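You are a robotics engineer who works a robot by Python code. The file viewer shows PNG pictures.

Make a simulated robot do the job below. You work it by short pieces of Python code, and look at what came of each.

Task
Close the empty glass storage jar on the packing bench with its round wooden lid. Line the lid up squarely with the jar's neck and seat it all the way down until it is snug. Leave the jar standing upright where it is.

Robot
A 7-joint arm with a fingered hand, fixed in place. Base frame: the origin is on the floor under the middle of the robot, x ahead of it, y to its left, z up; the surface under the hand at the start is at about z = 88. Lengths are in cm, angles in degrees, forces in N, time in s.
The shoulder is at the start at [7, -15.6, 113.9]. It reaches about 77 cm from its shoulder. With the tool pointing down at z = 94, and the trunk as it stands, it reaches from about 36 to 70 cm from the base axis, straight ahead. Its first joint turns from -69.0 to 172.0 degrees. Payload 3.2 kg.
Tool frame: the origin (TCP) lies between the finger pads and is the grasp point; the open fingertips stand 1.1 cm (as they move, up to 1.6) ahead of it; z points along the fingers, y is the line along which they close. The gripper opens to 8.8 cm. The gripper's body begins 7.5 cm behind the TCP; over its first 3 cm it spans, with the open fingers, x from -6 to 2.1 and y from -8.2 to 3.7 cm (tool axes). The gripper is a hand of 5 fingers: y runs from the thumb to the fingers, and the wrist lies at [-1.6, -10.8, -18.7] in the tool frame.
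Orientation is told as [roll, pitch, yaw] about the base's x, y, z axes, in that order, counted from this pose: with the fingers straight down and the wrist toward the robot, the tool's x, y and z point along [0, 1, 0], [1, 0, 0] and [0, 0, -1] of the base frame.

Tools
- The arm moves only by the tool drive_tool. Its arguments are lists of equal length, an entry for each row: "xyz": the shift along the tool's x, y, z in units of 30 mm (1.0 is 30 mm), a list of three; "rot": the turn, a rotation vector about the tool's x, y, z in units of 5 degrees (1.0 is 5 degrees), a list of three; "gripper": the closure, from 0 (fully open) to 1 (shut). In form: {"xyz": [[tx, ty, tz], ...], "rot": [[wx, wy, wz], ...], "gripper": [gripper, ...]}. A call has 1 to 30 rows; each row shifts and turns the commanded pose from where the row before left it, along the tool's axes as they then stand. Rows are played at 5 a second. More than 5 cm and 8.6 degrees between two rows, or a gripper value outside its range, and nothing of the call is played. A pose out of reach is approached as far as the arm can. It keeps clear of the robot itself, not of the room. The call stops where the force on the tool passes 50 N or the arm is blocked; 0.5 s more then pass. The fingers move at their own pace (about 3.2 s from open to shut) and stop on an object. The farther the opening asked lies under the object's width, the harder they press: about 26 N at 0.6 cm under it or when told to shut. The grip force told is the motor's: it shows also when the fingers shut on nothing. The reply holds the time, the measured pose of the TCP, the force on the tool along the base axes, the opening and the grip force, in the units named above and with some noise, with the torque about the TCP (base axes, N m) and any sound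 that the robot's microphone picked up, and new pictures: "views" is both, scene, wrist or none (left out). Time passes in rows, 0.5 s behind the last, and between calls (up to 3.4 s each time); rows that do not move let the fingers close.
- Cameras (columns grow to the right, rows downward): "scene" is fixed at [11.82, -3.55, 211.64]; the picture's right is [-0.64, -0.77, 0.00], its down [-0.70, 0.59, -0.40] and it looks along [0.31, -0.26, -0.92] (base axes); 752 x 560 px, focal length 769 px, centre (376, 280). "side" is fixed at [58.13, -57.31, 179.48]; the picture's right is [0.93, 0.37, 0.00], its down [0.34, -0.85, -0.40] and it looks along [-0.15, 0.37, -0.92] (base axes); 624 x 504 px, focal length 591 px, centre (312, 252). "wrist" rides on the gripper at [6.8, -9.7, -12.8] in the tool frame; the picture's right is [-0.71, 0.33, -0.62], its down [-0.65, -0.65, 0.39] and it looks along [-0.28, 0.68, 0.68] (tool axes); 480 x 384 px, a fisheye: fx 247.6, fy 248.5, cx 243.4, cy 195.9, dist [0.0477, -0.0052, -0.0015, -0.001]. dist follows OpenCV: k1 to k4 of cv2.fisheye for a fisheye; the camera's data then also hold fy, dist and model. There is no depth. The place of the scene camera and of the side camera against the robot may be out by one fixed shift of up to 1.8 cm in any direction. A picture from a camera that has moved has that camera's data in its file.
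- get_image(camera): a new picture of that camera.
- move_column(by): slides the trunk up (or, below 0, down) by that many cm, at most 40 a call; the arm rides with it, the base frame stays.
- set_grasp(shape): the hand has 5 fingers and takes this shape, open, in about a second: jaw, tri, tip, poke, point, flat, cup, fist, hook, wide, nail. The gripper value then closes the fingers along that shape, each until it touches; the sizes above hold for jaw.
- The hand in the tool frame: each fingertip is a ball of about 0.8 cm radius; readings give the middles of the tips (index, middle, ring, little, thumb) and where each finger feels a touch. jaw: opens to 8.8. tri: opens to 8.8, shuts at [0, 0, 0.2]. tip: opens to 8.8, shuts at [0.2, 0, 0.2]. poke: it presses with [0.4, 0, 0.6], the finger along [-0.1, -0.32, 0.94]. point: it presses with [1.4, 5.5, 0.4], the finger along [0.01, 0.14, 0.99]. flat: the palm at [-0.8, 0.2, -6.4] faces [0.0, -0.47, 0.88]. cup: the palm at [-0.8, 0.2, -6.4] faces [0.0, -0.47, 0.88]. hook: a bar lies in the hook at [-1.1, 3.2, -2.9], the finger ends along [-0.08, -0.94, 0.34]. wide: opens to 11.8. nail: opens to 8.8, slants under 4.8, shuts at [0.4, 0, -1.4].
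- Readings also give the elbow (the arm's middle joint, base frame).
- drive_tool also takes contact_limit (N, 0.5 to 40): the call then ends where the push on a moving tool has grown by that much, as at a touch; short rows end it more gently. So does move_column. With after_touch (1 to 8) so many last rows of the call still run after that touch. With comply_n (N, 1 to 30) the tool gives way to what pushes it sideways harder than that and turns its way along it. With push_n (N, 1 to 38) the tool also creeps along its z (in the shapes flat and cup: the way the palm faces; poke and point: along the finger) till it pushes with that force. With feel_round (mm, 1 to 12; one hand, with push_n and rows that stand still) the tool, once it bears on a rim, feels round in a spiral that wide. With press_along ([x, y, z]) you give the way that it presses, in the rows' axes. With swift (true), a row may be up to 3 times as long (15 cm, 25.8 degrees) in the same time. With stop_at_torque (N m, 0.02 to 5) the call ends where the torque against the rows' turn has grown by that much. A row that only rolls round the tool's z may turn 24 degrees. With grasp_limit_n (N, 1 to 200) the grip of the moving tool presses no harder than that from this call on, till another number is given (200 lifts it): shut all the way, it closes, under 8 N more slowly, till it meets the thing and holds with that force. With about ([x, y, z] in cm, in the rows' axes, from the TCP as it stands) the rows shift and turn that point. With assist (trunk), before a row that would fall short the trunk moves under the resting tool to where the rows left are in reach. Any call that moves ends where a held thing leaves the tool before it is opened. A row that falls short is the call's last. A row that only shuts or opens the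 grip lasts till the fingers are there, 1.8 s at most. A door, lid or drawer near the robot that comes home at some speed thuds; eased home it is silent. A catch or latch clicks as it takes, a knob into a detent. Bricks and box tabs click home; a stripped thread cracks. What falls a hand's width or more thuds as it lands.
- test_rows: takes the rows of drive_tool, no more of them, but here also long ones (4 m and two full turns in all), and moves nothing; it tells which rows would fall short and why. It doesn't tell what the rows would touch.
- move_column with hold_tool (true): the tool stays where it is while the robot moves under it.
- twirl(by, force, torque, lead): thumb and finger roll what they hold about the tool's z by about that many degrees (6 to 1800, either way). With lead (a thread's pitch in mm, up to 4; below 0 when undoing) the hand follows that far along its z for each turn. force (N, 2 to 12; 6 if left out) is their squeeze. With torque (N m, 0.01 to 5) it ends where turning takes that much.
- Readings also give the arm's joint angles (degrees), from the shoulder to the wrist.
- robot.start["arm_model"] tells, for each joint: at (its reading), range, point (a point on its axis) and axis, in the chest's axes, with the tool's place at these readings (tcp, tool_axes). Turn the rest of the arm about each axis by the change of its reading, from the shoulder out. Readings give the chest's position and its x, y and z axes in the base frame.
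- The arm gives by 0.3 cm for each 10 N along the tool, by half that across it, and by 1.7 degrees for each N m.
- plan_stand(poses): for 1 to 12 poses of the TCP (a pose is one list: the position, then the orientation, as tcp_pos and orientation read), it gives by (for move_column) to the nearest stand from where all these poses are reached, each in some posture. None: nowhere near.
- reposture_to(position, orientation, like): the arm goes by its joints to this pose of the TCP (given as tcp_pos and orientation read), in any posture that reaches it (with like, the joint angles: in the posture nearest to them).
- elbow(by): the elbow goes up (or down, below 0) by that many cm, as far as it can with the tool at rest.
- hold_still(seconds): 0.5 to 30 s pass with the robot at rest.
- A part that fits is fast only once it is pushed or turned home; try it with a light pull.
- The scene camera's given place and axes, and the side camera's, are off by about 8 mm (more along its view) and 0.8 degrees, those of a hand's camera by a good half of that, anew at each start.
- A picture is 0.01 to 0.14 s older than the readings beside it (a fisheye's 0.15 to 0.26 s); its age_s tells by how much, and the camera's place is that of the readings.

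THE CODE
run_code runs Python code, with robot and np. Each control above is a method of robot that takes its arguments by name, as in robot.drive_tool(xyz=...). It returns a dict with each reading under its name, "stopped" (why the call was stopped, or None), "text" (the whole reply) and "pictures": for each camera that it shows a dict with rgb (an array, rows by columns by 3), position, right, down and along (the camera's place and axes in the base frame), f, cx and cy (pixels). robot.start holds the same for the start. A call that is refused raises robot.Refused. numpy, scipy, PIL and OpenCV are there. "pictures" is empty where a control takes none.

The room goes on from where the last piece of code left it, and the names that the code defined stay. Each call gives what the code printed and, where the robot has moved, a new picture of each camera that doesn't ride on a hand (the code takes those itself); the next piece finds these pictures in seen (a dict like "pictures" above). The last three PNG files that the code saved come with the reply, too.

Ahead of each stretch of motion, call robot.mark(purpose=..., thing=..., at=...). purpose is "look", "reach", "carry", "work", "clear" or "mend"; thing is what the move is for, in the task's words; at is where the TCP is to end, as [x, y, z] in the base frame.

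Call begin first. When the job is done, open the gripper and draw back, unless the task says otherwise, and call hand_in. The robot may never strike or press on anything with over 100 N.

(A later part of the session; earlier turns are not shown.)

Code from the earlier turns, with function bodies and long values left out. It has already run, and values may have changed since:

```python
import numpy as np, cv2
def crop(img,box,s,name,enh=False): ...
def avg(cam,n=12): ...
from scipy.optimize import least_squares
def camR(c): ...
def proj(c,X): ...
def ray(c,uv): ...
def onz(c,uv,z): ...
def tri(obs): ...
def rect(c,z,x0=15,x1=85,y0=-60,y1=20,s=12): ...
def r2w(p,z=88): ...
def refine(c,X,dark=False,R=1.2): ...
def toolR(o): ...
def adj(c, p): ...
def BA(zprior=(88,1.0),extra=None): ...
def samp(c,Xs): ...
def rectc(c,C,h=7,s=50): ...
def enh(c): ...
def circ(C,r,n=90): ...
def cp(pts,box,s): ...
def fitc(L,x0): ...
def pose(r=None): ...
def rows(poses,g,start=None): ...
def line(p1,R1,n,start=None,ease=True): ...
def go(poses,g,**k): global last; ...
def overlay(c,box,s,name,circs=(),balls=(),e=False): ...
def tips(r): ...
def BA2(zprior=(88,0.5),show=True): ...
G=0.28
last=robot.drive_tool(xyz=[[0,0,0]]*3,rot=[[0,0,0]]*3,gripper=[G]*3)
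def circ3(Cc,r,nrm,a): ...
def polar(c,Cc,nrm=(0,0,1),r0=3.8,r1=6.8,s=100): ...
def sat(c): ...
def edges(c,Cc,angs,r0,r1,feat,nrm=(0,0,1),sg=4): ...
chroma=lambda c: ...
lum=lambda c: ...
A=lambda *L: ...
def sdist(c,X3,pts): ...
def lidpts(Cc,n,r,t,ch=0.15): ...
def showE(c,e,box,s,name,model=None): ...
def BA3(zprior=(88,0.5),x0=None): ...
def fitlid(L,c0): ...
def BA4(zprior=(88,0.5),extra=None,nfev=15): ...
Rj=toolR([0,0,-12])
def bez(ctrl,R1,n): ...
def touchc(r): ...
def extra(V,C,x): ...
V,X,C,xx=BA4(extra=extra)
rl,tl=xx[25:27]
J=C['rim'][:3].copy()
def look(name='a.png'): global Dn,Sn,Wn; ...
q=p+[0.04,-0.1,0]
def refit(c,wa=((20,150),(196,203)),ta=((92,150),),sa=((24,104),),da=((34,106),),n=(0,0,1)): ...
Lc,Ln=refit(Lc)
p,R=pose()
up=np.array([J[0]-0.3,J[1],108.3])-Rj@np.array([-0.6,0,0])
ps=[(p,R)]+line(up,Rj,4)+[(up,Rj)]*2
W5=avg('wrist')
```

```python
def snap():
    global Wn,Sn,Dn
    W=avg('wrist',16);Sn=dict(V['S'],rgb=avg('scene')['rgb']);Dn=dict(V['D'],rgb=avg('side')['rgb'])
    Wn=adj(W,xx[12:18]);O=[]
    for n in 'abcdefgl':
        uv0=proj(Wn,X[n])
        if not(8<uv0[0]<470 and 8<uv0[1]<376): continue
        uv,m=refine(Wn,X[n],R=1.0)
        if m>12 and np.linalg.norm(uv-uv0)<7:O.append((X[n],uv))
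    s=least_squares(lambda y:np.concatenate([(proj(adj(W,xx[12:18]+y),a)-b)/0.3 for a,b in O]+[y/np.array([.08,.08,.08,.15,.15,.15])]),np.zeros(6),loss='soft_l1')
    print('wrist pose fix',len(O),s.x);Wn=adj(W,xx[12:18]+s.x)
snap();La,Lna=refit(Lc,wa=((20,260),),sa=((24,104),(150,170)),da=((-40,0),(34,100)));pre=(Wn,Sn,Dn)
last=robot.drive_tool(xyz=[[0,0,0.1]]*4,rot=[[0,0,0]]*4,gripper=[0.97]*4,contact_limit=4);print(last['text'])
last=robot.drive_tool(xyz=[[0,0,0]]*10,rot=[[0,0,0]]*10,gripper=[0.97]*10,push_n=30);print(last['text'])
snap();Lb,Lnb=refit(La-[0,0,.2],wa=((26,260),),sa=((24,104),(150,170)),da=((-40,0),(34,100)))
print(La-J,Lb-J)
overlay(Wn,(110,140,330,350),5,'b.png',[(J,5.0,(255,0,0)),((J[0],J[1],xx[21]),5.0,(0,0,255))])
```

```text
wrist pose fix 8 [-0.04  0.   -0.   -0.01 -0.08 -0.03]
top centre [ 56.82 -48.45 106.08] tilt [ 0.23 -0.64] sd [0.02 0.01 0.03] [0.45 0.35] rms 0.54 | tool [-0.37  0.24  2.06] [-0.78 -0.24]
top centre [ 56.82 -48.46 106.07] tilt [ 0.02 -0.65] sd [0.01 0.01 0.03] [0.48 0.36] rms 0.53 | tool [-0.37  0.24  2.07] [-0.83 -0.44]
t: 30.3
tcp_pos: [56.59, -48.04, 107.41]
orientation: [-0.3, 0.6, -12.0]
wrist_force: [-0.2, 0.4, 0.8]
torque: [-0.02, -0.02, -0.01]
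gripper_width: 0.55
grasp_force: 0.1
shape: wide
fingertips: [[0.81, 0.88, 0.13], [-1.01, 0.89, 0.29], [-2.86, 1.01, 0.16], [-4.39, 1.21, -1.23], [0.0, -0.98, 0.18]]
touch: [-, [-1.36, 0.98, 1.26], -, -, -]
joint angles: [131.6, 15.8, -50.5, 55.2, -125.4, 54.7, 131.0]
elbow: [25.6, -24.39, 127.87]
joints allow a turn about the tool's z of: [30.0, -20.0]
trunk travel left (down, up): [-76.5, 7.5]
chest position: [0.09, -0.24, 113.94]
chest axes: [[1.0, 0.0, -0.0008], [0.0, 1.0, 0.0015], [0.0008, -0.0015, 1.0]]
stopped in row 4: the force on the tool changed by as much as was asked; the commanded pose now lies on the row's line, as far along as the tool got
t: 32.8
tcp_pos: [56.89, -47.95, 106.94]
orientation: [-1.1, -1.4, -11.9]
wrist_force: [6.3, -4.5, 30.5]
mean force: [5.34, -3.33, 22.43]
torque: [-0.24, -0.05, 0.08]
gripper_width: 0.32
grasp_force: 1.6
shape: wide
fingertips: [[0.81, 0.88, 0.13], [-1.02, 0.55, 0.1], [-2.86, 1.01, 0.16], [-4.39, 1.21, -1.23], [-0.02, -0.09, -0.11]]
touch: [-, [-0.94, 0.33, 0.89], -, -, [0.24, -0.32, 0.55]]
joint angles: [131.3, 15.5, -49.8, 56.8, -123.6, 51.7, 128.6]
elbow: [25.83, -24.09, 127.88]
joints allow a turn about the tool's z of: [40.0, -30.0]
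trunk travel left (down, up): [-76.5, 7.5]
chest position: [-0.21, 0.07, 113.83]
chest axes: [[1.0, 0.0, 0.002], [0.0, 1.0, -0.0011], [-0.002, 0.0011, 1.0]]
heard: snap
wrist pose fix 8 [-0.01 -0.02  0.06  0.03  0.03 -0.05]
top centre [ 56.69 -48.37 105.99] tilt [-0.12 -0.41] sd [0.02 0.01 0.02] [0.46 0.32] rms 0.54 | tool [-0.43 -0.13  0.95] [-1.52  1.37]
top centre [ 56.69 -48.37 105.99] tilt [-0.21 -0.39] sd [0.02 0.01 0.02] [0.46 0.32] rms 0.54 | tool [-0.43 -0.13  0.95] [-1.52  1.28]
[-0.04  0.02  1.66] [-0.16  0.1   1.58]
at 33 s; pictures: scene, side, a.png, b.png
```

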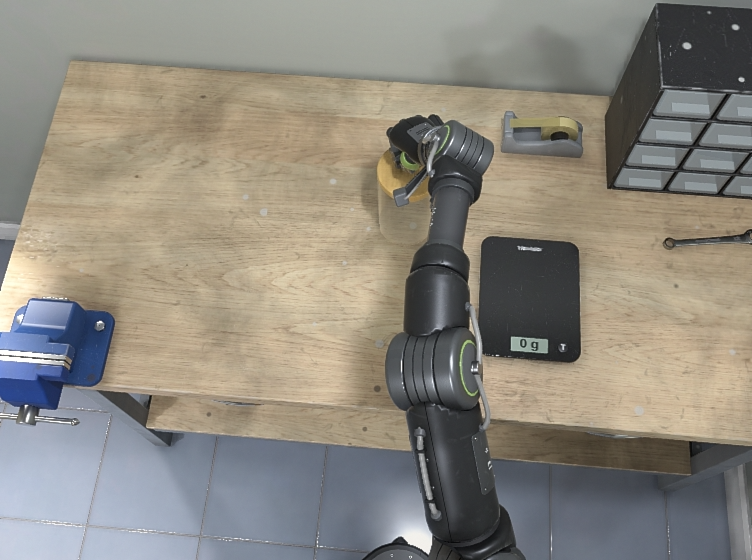

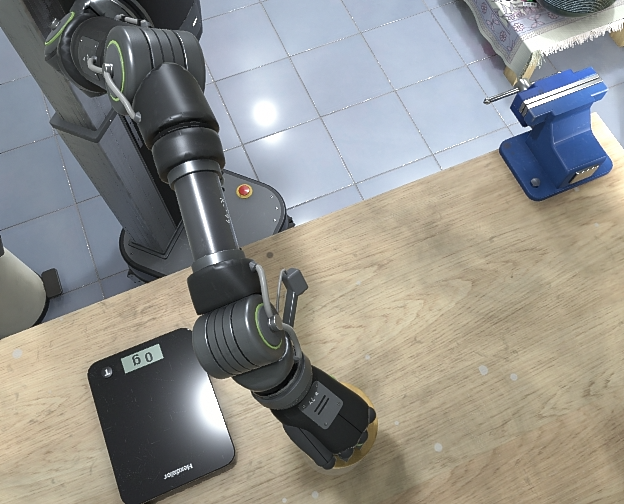

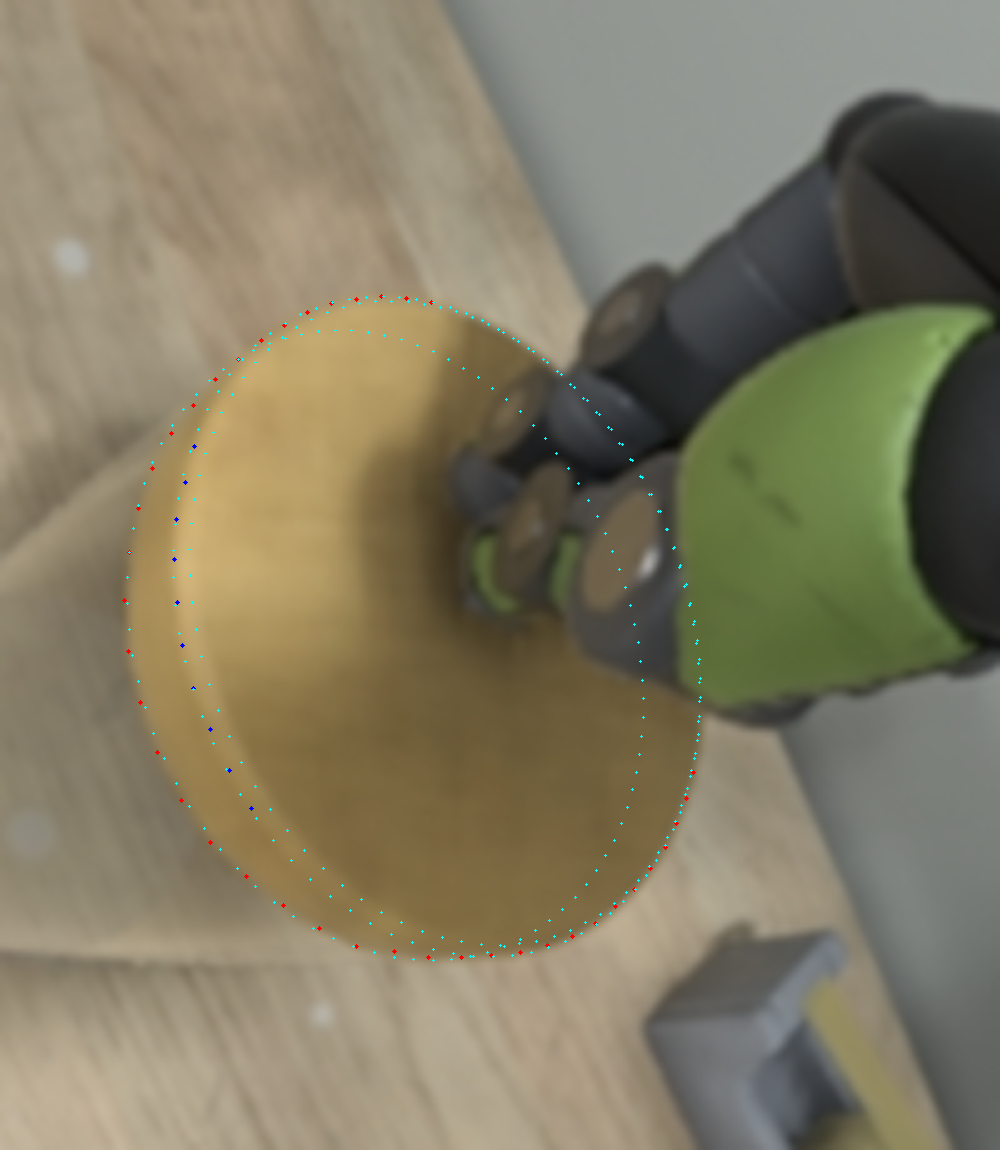

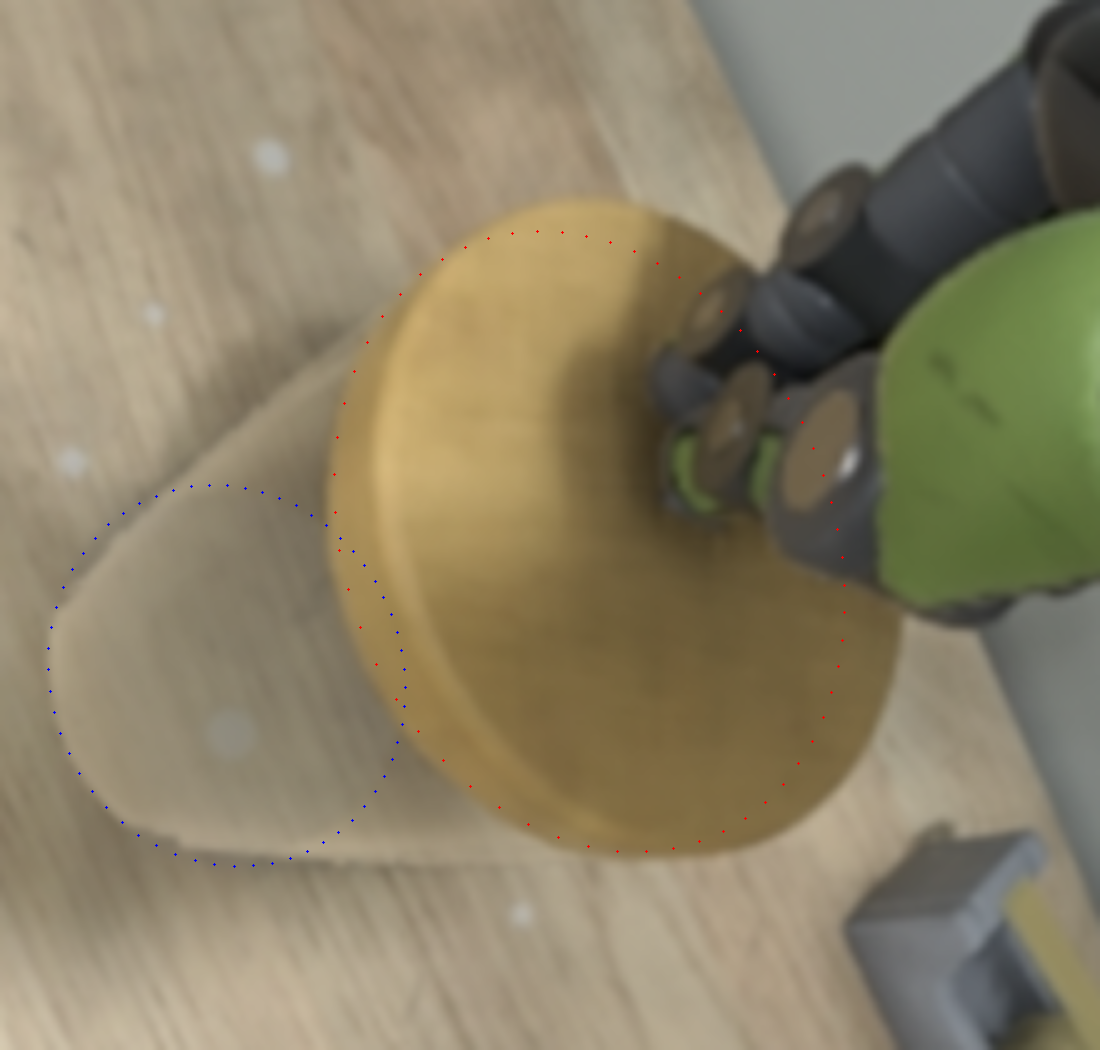

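```python
gp=np.array([J[0],J[1],105.15])-Rj@np.array([-0.65,0.0,0])
robot.mark(purpose='work',thing='round wooden lid',at=gp.tolist())
dz=[0.25,0.35,0.45,0.5,0.4,0.15,0,0]
last=robot.drive_tool(xyz=[[0,0,-d/3] for d in dz],rot=[[0,0,0]]*len(dz),gripper=[.97,.97,.97,.97,.8,.6,.3,0]);print(last['text'])
snap();Lb,Lnb=refit(Lb,wa=((20,160),),sa=((24,104),(150,160)),da=((34,100),));print(Lb-J)
```

```text
t: 35.9
tcp_pos: [56.58, -47.98, 106.92]
orientation: [-0.3, 0.5, -12.1]
wrist_force: [0.9, -0.6, 0.7]
mean force: [0.05, -0.04, 0.17]
torque: [-0.02, -0.03, 0.01]
gripper_width: 11.78
grasp_force: 0.1
shape: wide
fingertips: [[0.91, 6.48, -1.07], [-1.02, 6.75, -0.62], [-2.66, 6.35, -0.66], [-4.89, 6.02, -3.12], [-0.09, -6.8, -0.37]]
joint angles: [131.3, 15.5, -50.9, 56.1, -124.3, 54.4, 130.1]
elbow: [25.83, -24.09, 127.88]
joints allow a turn about the tool's z of: [30.0, -20.0]
trunk travel left (down, up): [-76.5, 7.5]
chest position: [0.19, -0.19, 113.86]
chest axes: [[1.0, 0.0, -0.0009], [0.0, 1.0, 0.0018], [0.0009, -0.0018, 1.0]]
wrist pose fix 8 [-0.03 -0.1  -0.1  -0.03 -0.04 -0.  ]
top centre [ 56.67 -48.49 105.9 ] tilt [ 0.09 -1.57] sd [0.04 0.02 0.09] [0.58 0.87] rms 0.57 | tool [-0.48  0.2   1.02] [-1.82 -0.08]
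top centre [ 56.67 -48.49 105.9 ] tilt [ 0.12 -1.57] sd [0.04 0.02 0.09] [0.58 0.88] rms 0.56 | tool [-0.48  0.2   1.02] [-1.81 -0.05]
[-0.19 -0.02  1.48]
at 36 s; pictures: scene, side, a.png
```

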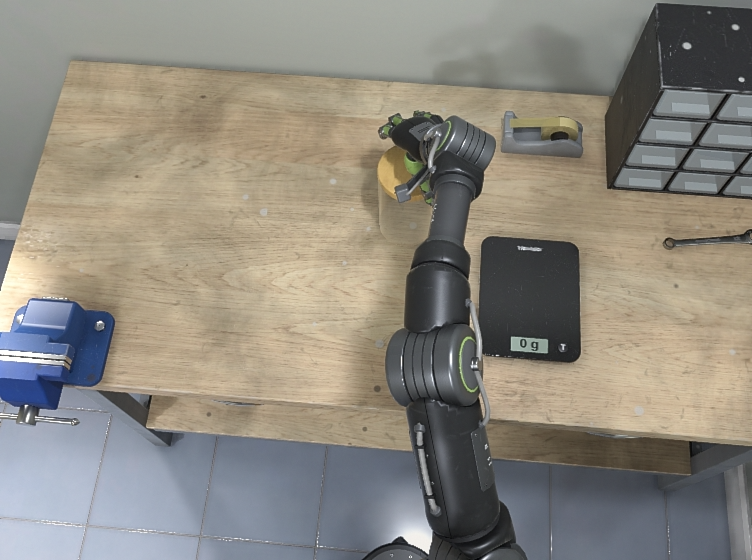

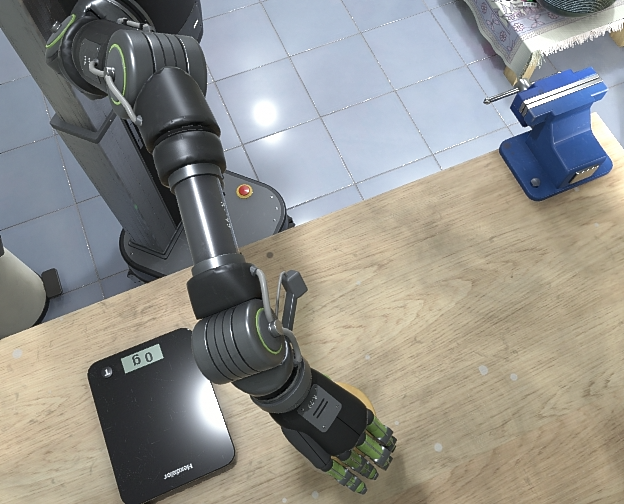

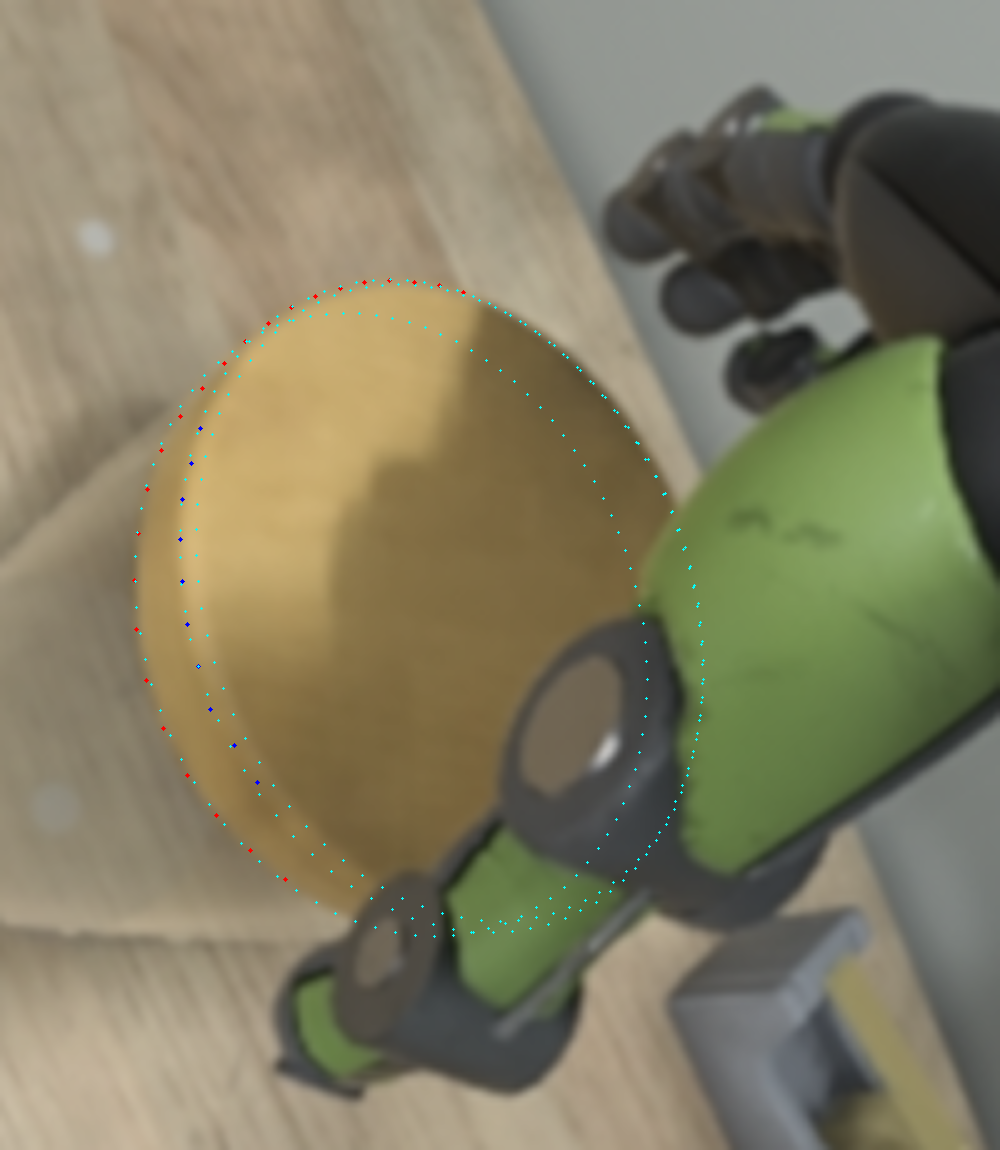

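```python
p,R=pose()
gp=np.array([Lb[0],Lb[1],105.15])-R@np.array([-0.62,0.05,0]);gp[2]=105.15
robot.mark(purpose='work',thing='round wooden lid',at=gp.tolist())
go(line(gp,R,4),[0,0,0.03,0.07],contact_limit=5)
if not last['stopped']:
    last=robot.drive_tool(xyz=[[0,0,0]]*4,rot=[[0,0,0]]*4,gripper=[G]*4,grasp_limit_n=14);print(last['text'])
    snap();Lg,_=refit(Lb);g0=(Wn,Sn,Dn)
    last=robot.drive_tool(xyz=[[0,0,-0.1/3]]*3+[[0,0,0]]*4,rot=[[0,0,0]]*7,gripper=[G]*7);print(last['text'])
    snap();Lh,_=refit(Lg)
    overlay(Wn,(110,140,330,350),5,'b.png',[(J,5.0,(255,0,0)),((J[0],J[1],xx[21]),5.0,(0,0,255))])
```

```text
t: 37.4
tcp_pos: [56.83, -47.85, 105.05]
orientation: [-0.3, 0.5, -12.1]
wrist_force: [-0.7, 0.6, 0.0]
torque: [0.03, -0.05, -0.01]
gripper_width: 11.42
grasp_force: 0.0
shape: wide
fingertips: [[0.87, 5.74, -0.76], [-0.98, 6.19, -0.39], [-2.79, 6.01, -0.47], [-4.75, 5.69, -2.66], [-0.03, -5.84, -0.09]]
touch: [-, -, -, -, [-0.1, -5.03, -0.18]]
joint angles: [129.9, 15.6, -49.8, 57.5, -123.0, 52.1, 128.6]
elbow: [26.25, -24.41, 127.38]
joints allow a turn about the tool's z of: [30.0, -20.0]
trunk travel left (down, up): [-76.5, 7.5]
chest position: [0.16, -0.18, 113.86]
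chest axes: [[1.0, 0.0, -0.0006], [0.0, 1.0, 0.0017], [0.0006, -0.0017, 1.0]]
t: 39.4
tcp_pos: [56.76, -47.69, 105.34]
orientation: [-0.3, 0.6, -12.1]
wrist_force: [-0.7, 1.4, 5.1]
mean force: [0.18, -0.1, 3.25]
torque: [-0.02, 0.16, 0.02]
gripper_width: 9.46
grasp_force: 13.5
shape: wide
fingertips: [[0.86, 5.31, -0.4], [-0.95, 5.49, 0.12], [-2.79, 5.17, -0.09], [-4.49, 4.58, -2.03], [-0.01, -5.4, 0.11]]
touch: [[0.84, 4.71, -0.81], [-0.95, 4.9, 0.14], [-2.53, 4.48, -0.64], -, [-0.01, -4.92, -0.29]]
joint angles: [129.8, 15.6, -50.0, 57.0, -123.2, 52.7, 129.0]
elbow: [26.25, -24.41, 127.38]
joints allow a turn about the tool's z of: [30.0, -20.0]
trunk travel left (down, up): [-76.5, 7.5]
chest position: [-0.05, -0.28, 113.8]
chest axes: [[1.0, 0.0, 0.0], [0.0, 1.0, 0.0011], [0.0, -0.0011, 1.0]]
wrist pose fix 8 [-0.1   0.02  0.   -0.05 -0.15 -0.02]
top centre [ 56.65 -48.46 105.88] tilt [-0.06 -1.47] sd [0.02 0.02 0.06] [0.43 0.83] rms 0.46 | tool [-0.78  0.05 -0.53] [-1.75 -0.35]
top centre [ 56.65 -48.46 105.88] tilt [-0.03 -1.45] sd [0.02 0.02 0.06] [0.44 0.85] rms 0.47 | tool [-0.78  0.05 -0.54] [-1.72 -0.32]
t: 41.2
tcp_pos: [56.76, -47.94, 105.4]
orientation: [-0.3, 0.6, -12.1]
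wrist_force: [0.6, -0.6, 1.7]
mean force: [0.82, -0.03, 1.29]
torque: [-0.11, 0.05, -0.02]
gripper_width: 9.41
grasp_force: 13.5
shape: wide
fingertips: [[0.89, 5.17, -0.32], [-1.05, 5.39, 0.19], [-2.9, 5.02, -0.12], [-4.49, 4.58, -2.03], [0.01, -5.46, 0.12]]
touch: [[0.85, 4.61, -0.68], [-0.94, 4.81, 0.24], [-2.67, 4.36, -0.63], -, [0.07, -5.07, -0.33]]
joint angles: [130.2, 15.3, -50.1, 57.5, -123.1, 52.5, 128.7]
elbow: [26.21, -24.26, 127.47]
joints allow a turn about the tool's z of: [30.0, -20.0]
trunk travel left (down, up): [-76.5, 7.5]
chest position: [0.13, -0.21, 113.85]
chest axes: [[1.0, 0.0, -0.001], [0.0, 1.0, 0.0017], [0.001, -0.0017, 1.0]]
wrist pose fix 8 [-0.1   0.01  0.06  0.01 -0.11 -0.02]
top centre [ 56.64 -48.5  105.87] tilt [-0.12 -1.59] sd [0.03 0.02 0.06] [0.46 0.83] rms 0.46 | tool [-0.57 -0.01 -0.47] [-1.88 -0.39]
top centre [ 56.64 -48.5  105.88] tilt [-0.06 -1.49] sd [0.03 0.02 0.06] [0.47 0.76] rms 0.47 | tool [-0.57 -0.   -0.48] [-1.77 -0.35]
at 41 s; pictures: scene, side, a.png, b.png
```

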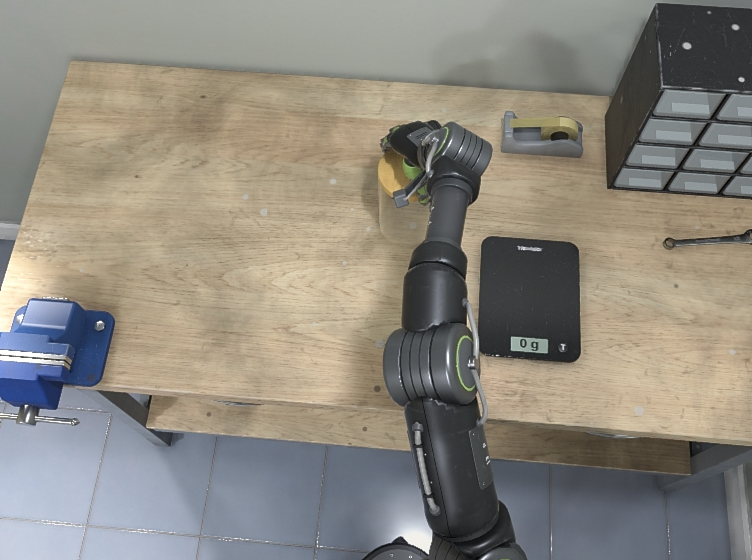

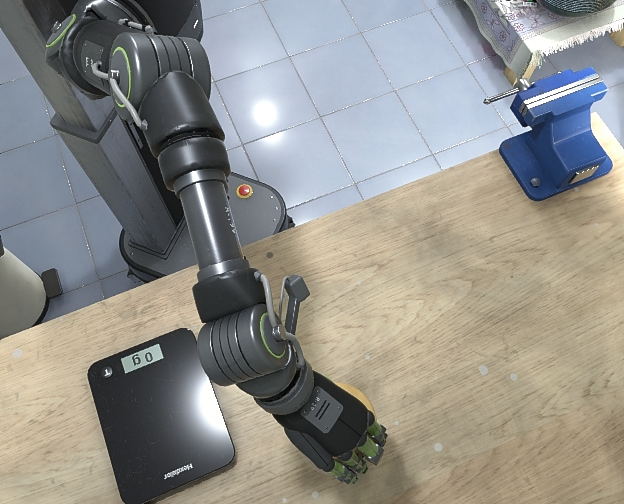

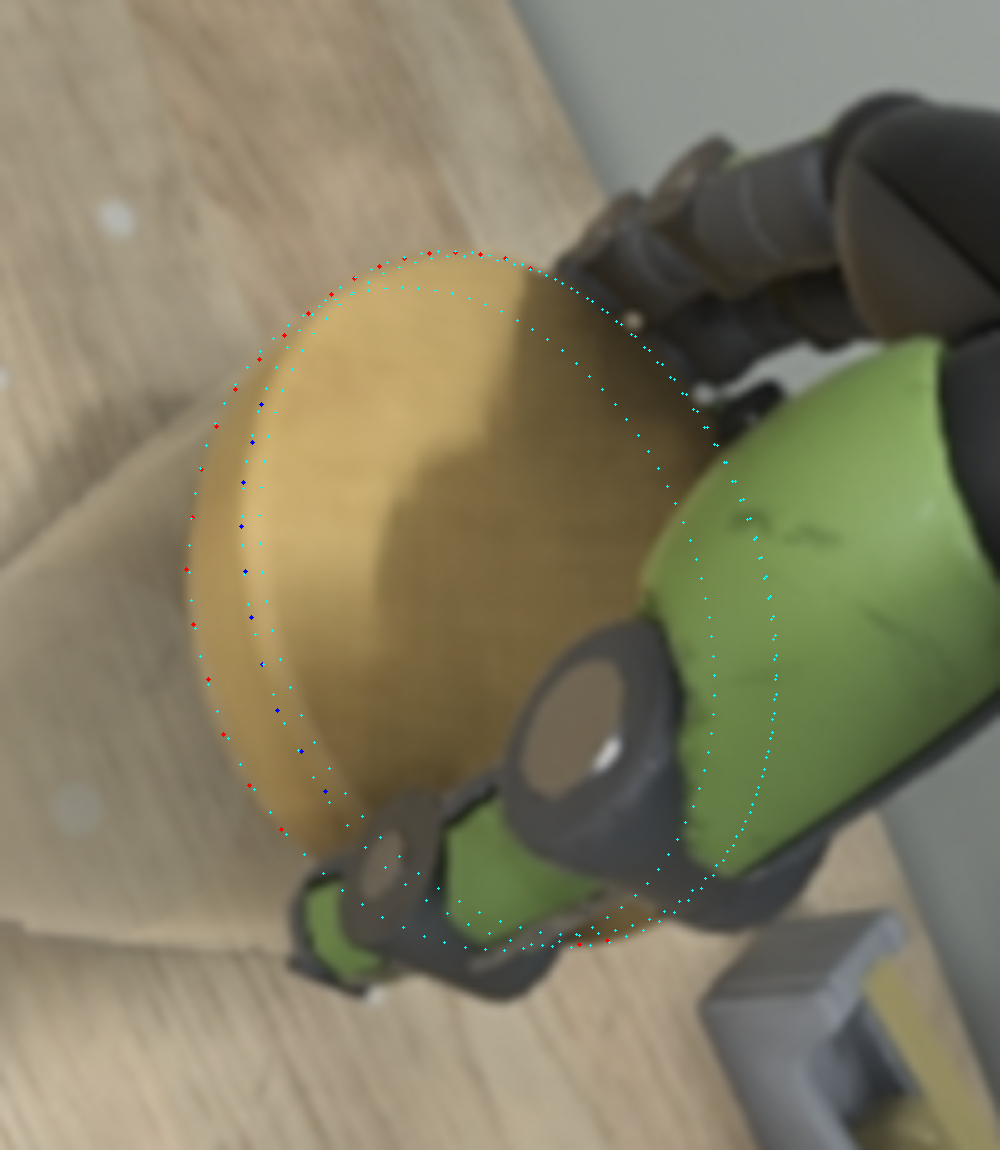

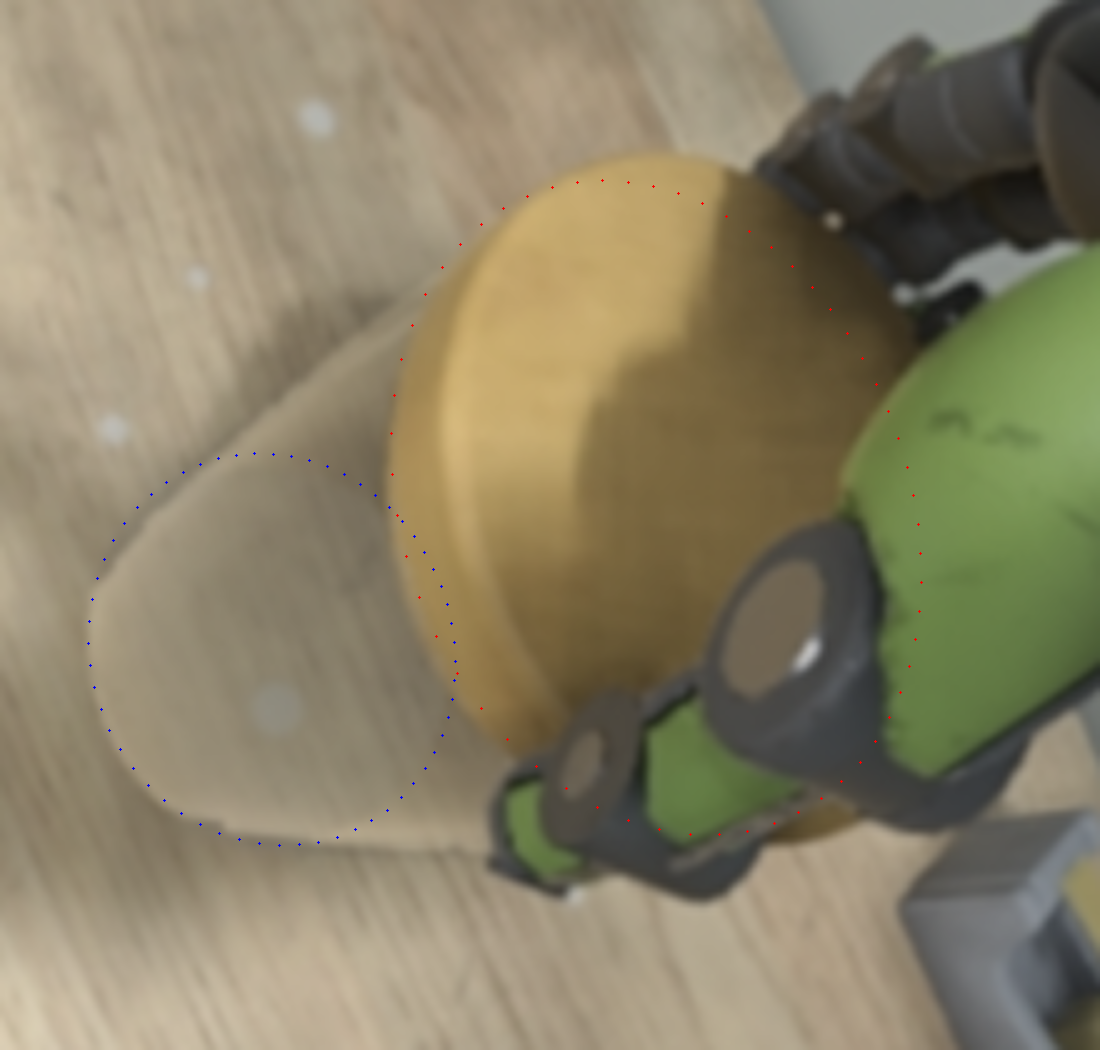

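```python
last=robot.drive_tool(xyz=[[0,0,-0.135/3]]*3+[[0,0,0]]*4,rot=[[0,0,0]]*7,gripper=[G]*7);print(last['text'])
snap();Lh,_=refit(Lg)
overlay(Wn,(110,140,330,350),5,'b.png',[((Lg[0],Lg[1],J[2]),5.0,(255,0,0)),((Lg[0],Lg[1],xx[21]),5.0,(0,0,255))])
```

```text
t: 42.7
tcp_pos: [56.8, -47.83, 105.9]
orientation: [-0.1, 0.5, -12.1]
wrist_force: [0.3, -0.9, -0.9]
mean force: [-0.24, 0.28, -0.72]
torque: [0.0, 0.02, 0.03]
gripper_width: 9.4
grasp_force: 14.0
shape: wide
fingertips: [[0.83, 5.16, -0.28], [-1.0, 5.27, 0.21], [-2.82, 4.9, -0.09], [-4.49, 4.58, -2.03], [0.01, -5.46, 0.12]]
touch: [[0.81, 4.6, -0.74], [-0.95, 4.67, 0.22], [-2.57, 4.14, -0.54], -, [-0.03, -5.1, -0.4]]
joint angles: [130.3, 15.3, -50.4, 57.0, -123.2, 53.1, 129.2]
elbow: [26.15, -24.25, 127.7]
joints allow a turn about the tool's z of: [30.0, -20.0]
trunk travel left (down, up): [-76.5, 7.5]
chest position: [0.12, -0.21, 113.85]
chest axes: [[1.0, 0.0, -0.0009], [0.0, 1.0, 0.0017], [0.0009, -0.0017, 1.0]]
heard: pop
wrist pose fix 7 [-0.02  0.01  0.05 -0.07 -0.   -0.03]
top centre [ 56.62 -48.49 106.41] tilt [-0.02 -0.49] sd [0.03 0.02 0.07] [0.51 0.88] rms 1.23 | tool [-0.68 -0.04 -0.51] [-0.58 -0.41]
top centre [ 56.61 -48.51 106.31] tilt [-0.45 -2.62] sd [0.02 0.02 0.06] [0.42 0.78] rms 0.53 | tool [-0.7  -0.04 -0.41] [-2.76 -0.39]
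at 43 s; pictures: scene, side, a.png, b.png
```

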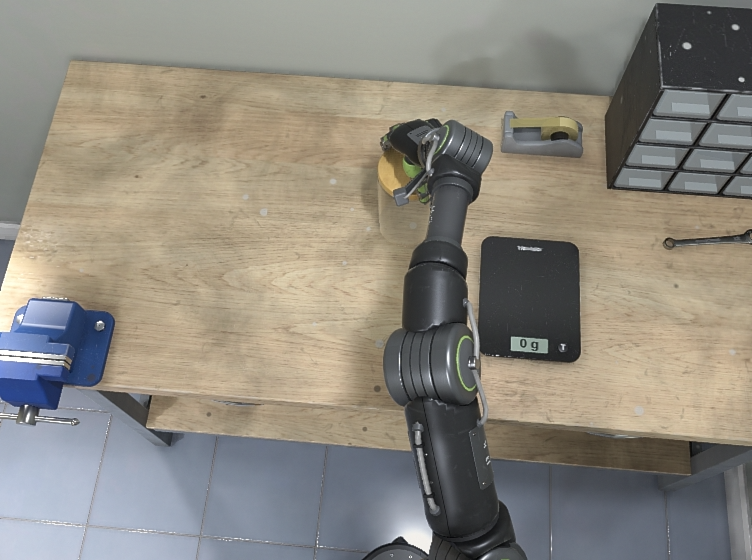

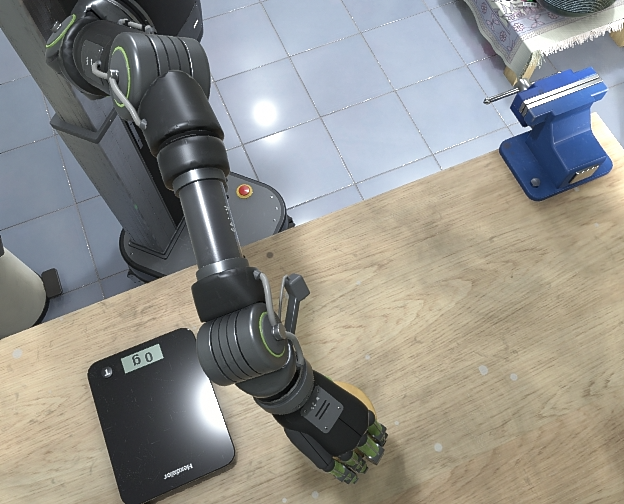

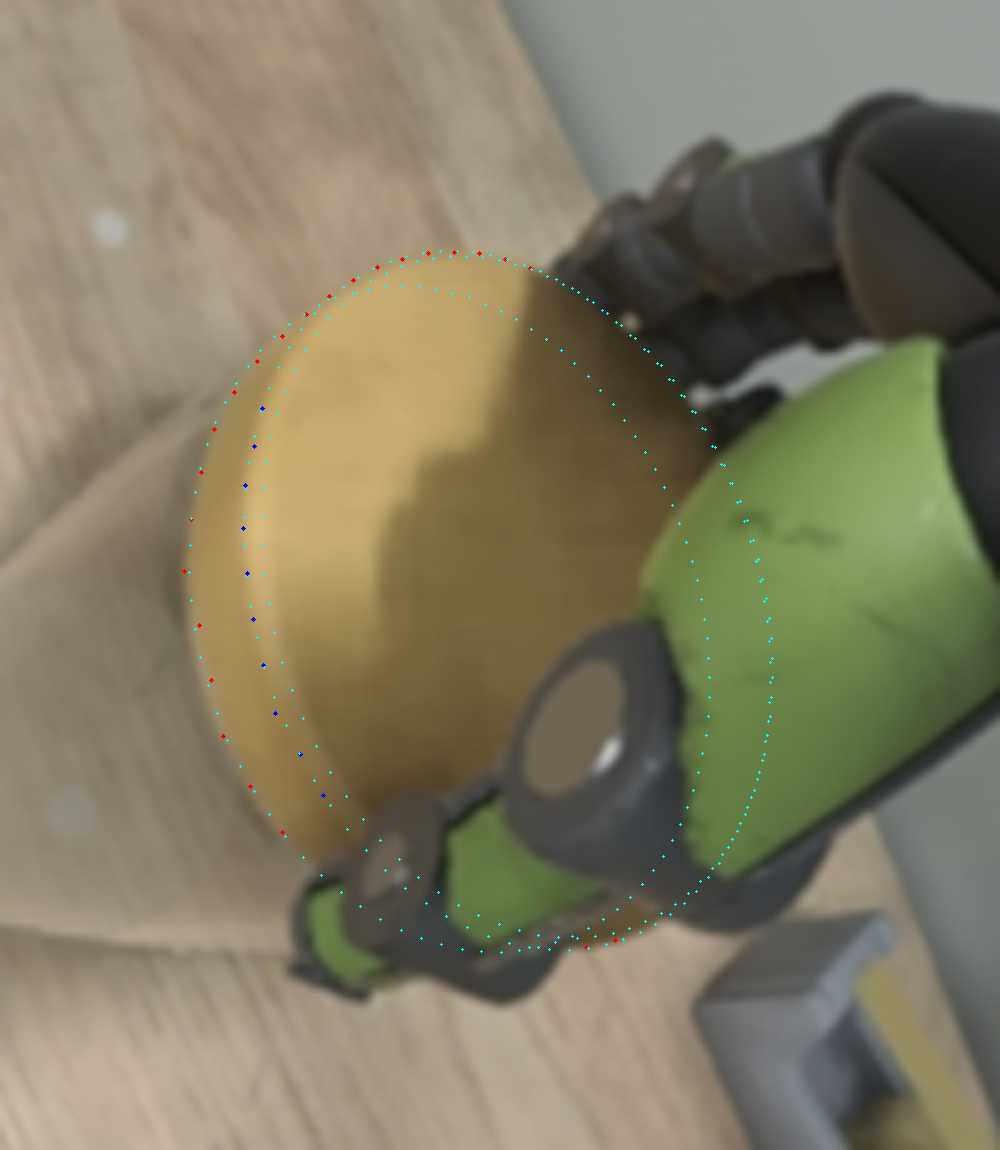

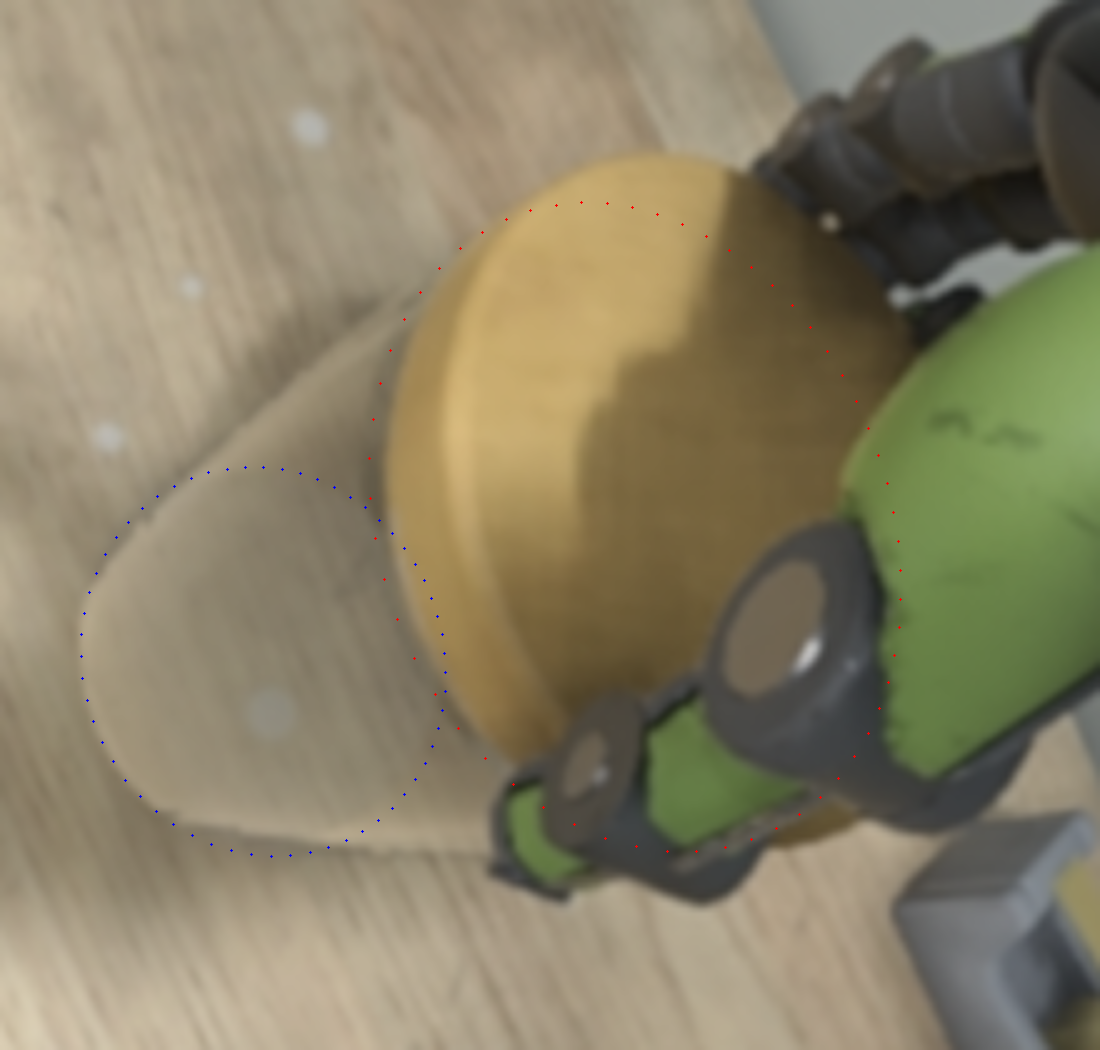

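```python
J2=np.array([56.66,-48.48,J[2]])
p,R=pose();pin=p.copy()
robot.mark(purpose='mend',thing='round wooden lid',at=(p+[0,0,2.0]).tolist())
go(line(p+[0,0,2.0],R,5),G)
snap();Lh,Lnh=refit(Lh+[0,0,2.0]);print('plug bottom vs rim',Lh-2.5*Lnh-J2)
overlay(Wn,(110,140,330,350),5,'b.png',[(J2,5.0,(255,0,0)),((J2[0],J2[1],xx[21]),5.0,(0,0,255))])
```

```text
t: 44.0
tcp_pos: [56.74, -47.76, 107.73]
orientation: [-0.1, 0.5, -12.1]
wrist_force: [1.4, 0.2, -0.4]
torque: [0.0, -0.04, 0.0]
gripper_width: 9.45
grasp_force: 14.1
shape: wide
fingertips: [[0.83, 5.16, -0.28], [-1.0, 5.27, 0.21], [-2.9, 5.05, -0.03], [-4.49, 4.58, -2.03], [0.01, -5.46, 0.12]]
touch: [[0.83, 4.59, -0.57], [-0.89, 4.71, 0.19], [-2.57, 4.27, -0.66], -, [-0.15, -5.01, -0.4]]
joint angles: [131.0, 15.1, -52.0, 54.7, -123.8, 55.8, 131.2]
elbow: [25.6, -24.17, 128.02]
joints allow a turn about the tool's z of: [30.0, -20.0]
trunk travel left (down, up): [-76.5, 7.5]
chest position: [0.13, -0.21, 113.85]
chest axes: [[1.0, 0.0, -0.001], [0.0, 1.0, 0.0018], [0.001, -0.0018, 1.0]]
wrist pose fix 8 [-0.11  0.06  0.09 -0.25 -0.07 -0.2 ]
top centre [ 56.61 -48.5  108.21] tilt [-0.62 -2.68] sd [0.03 0.02 0.06] [0.49 0.77] rms 0.68 | tool [-0.75  0.03 -0.48] [-2.84 -0.54]
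top centre [ 56.61 -48.5  108.24] tilt [-0.47 -2.47] sd [0.03 0.02 0.06] [0.5  0.85] rms 0.66 | tool [-0.75  0.02 -0.5 ] [-2.61 -0.44]
plug bottom vs rim [-0.03  0.09  1.32]
at 44 s; pictures: scene, side, a.png, b.png
```

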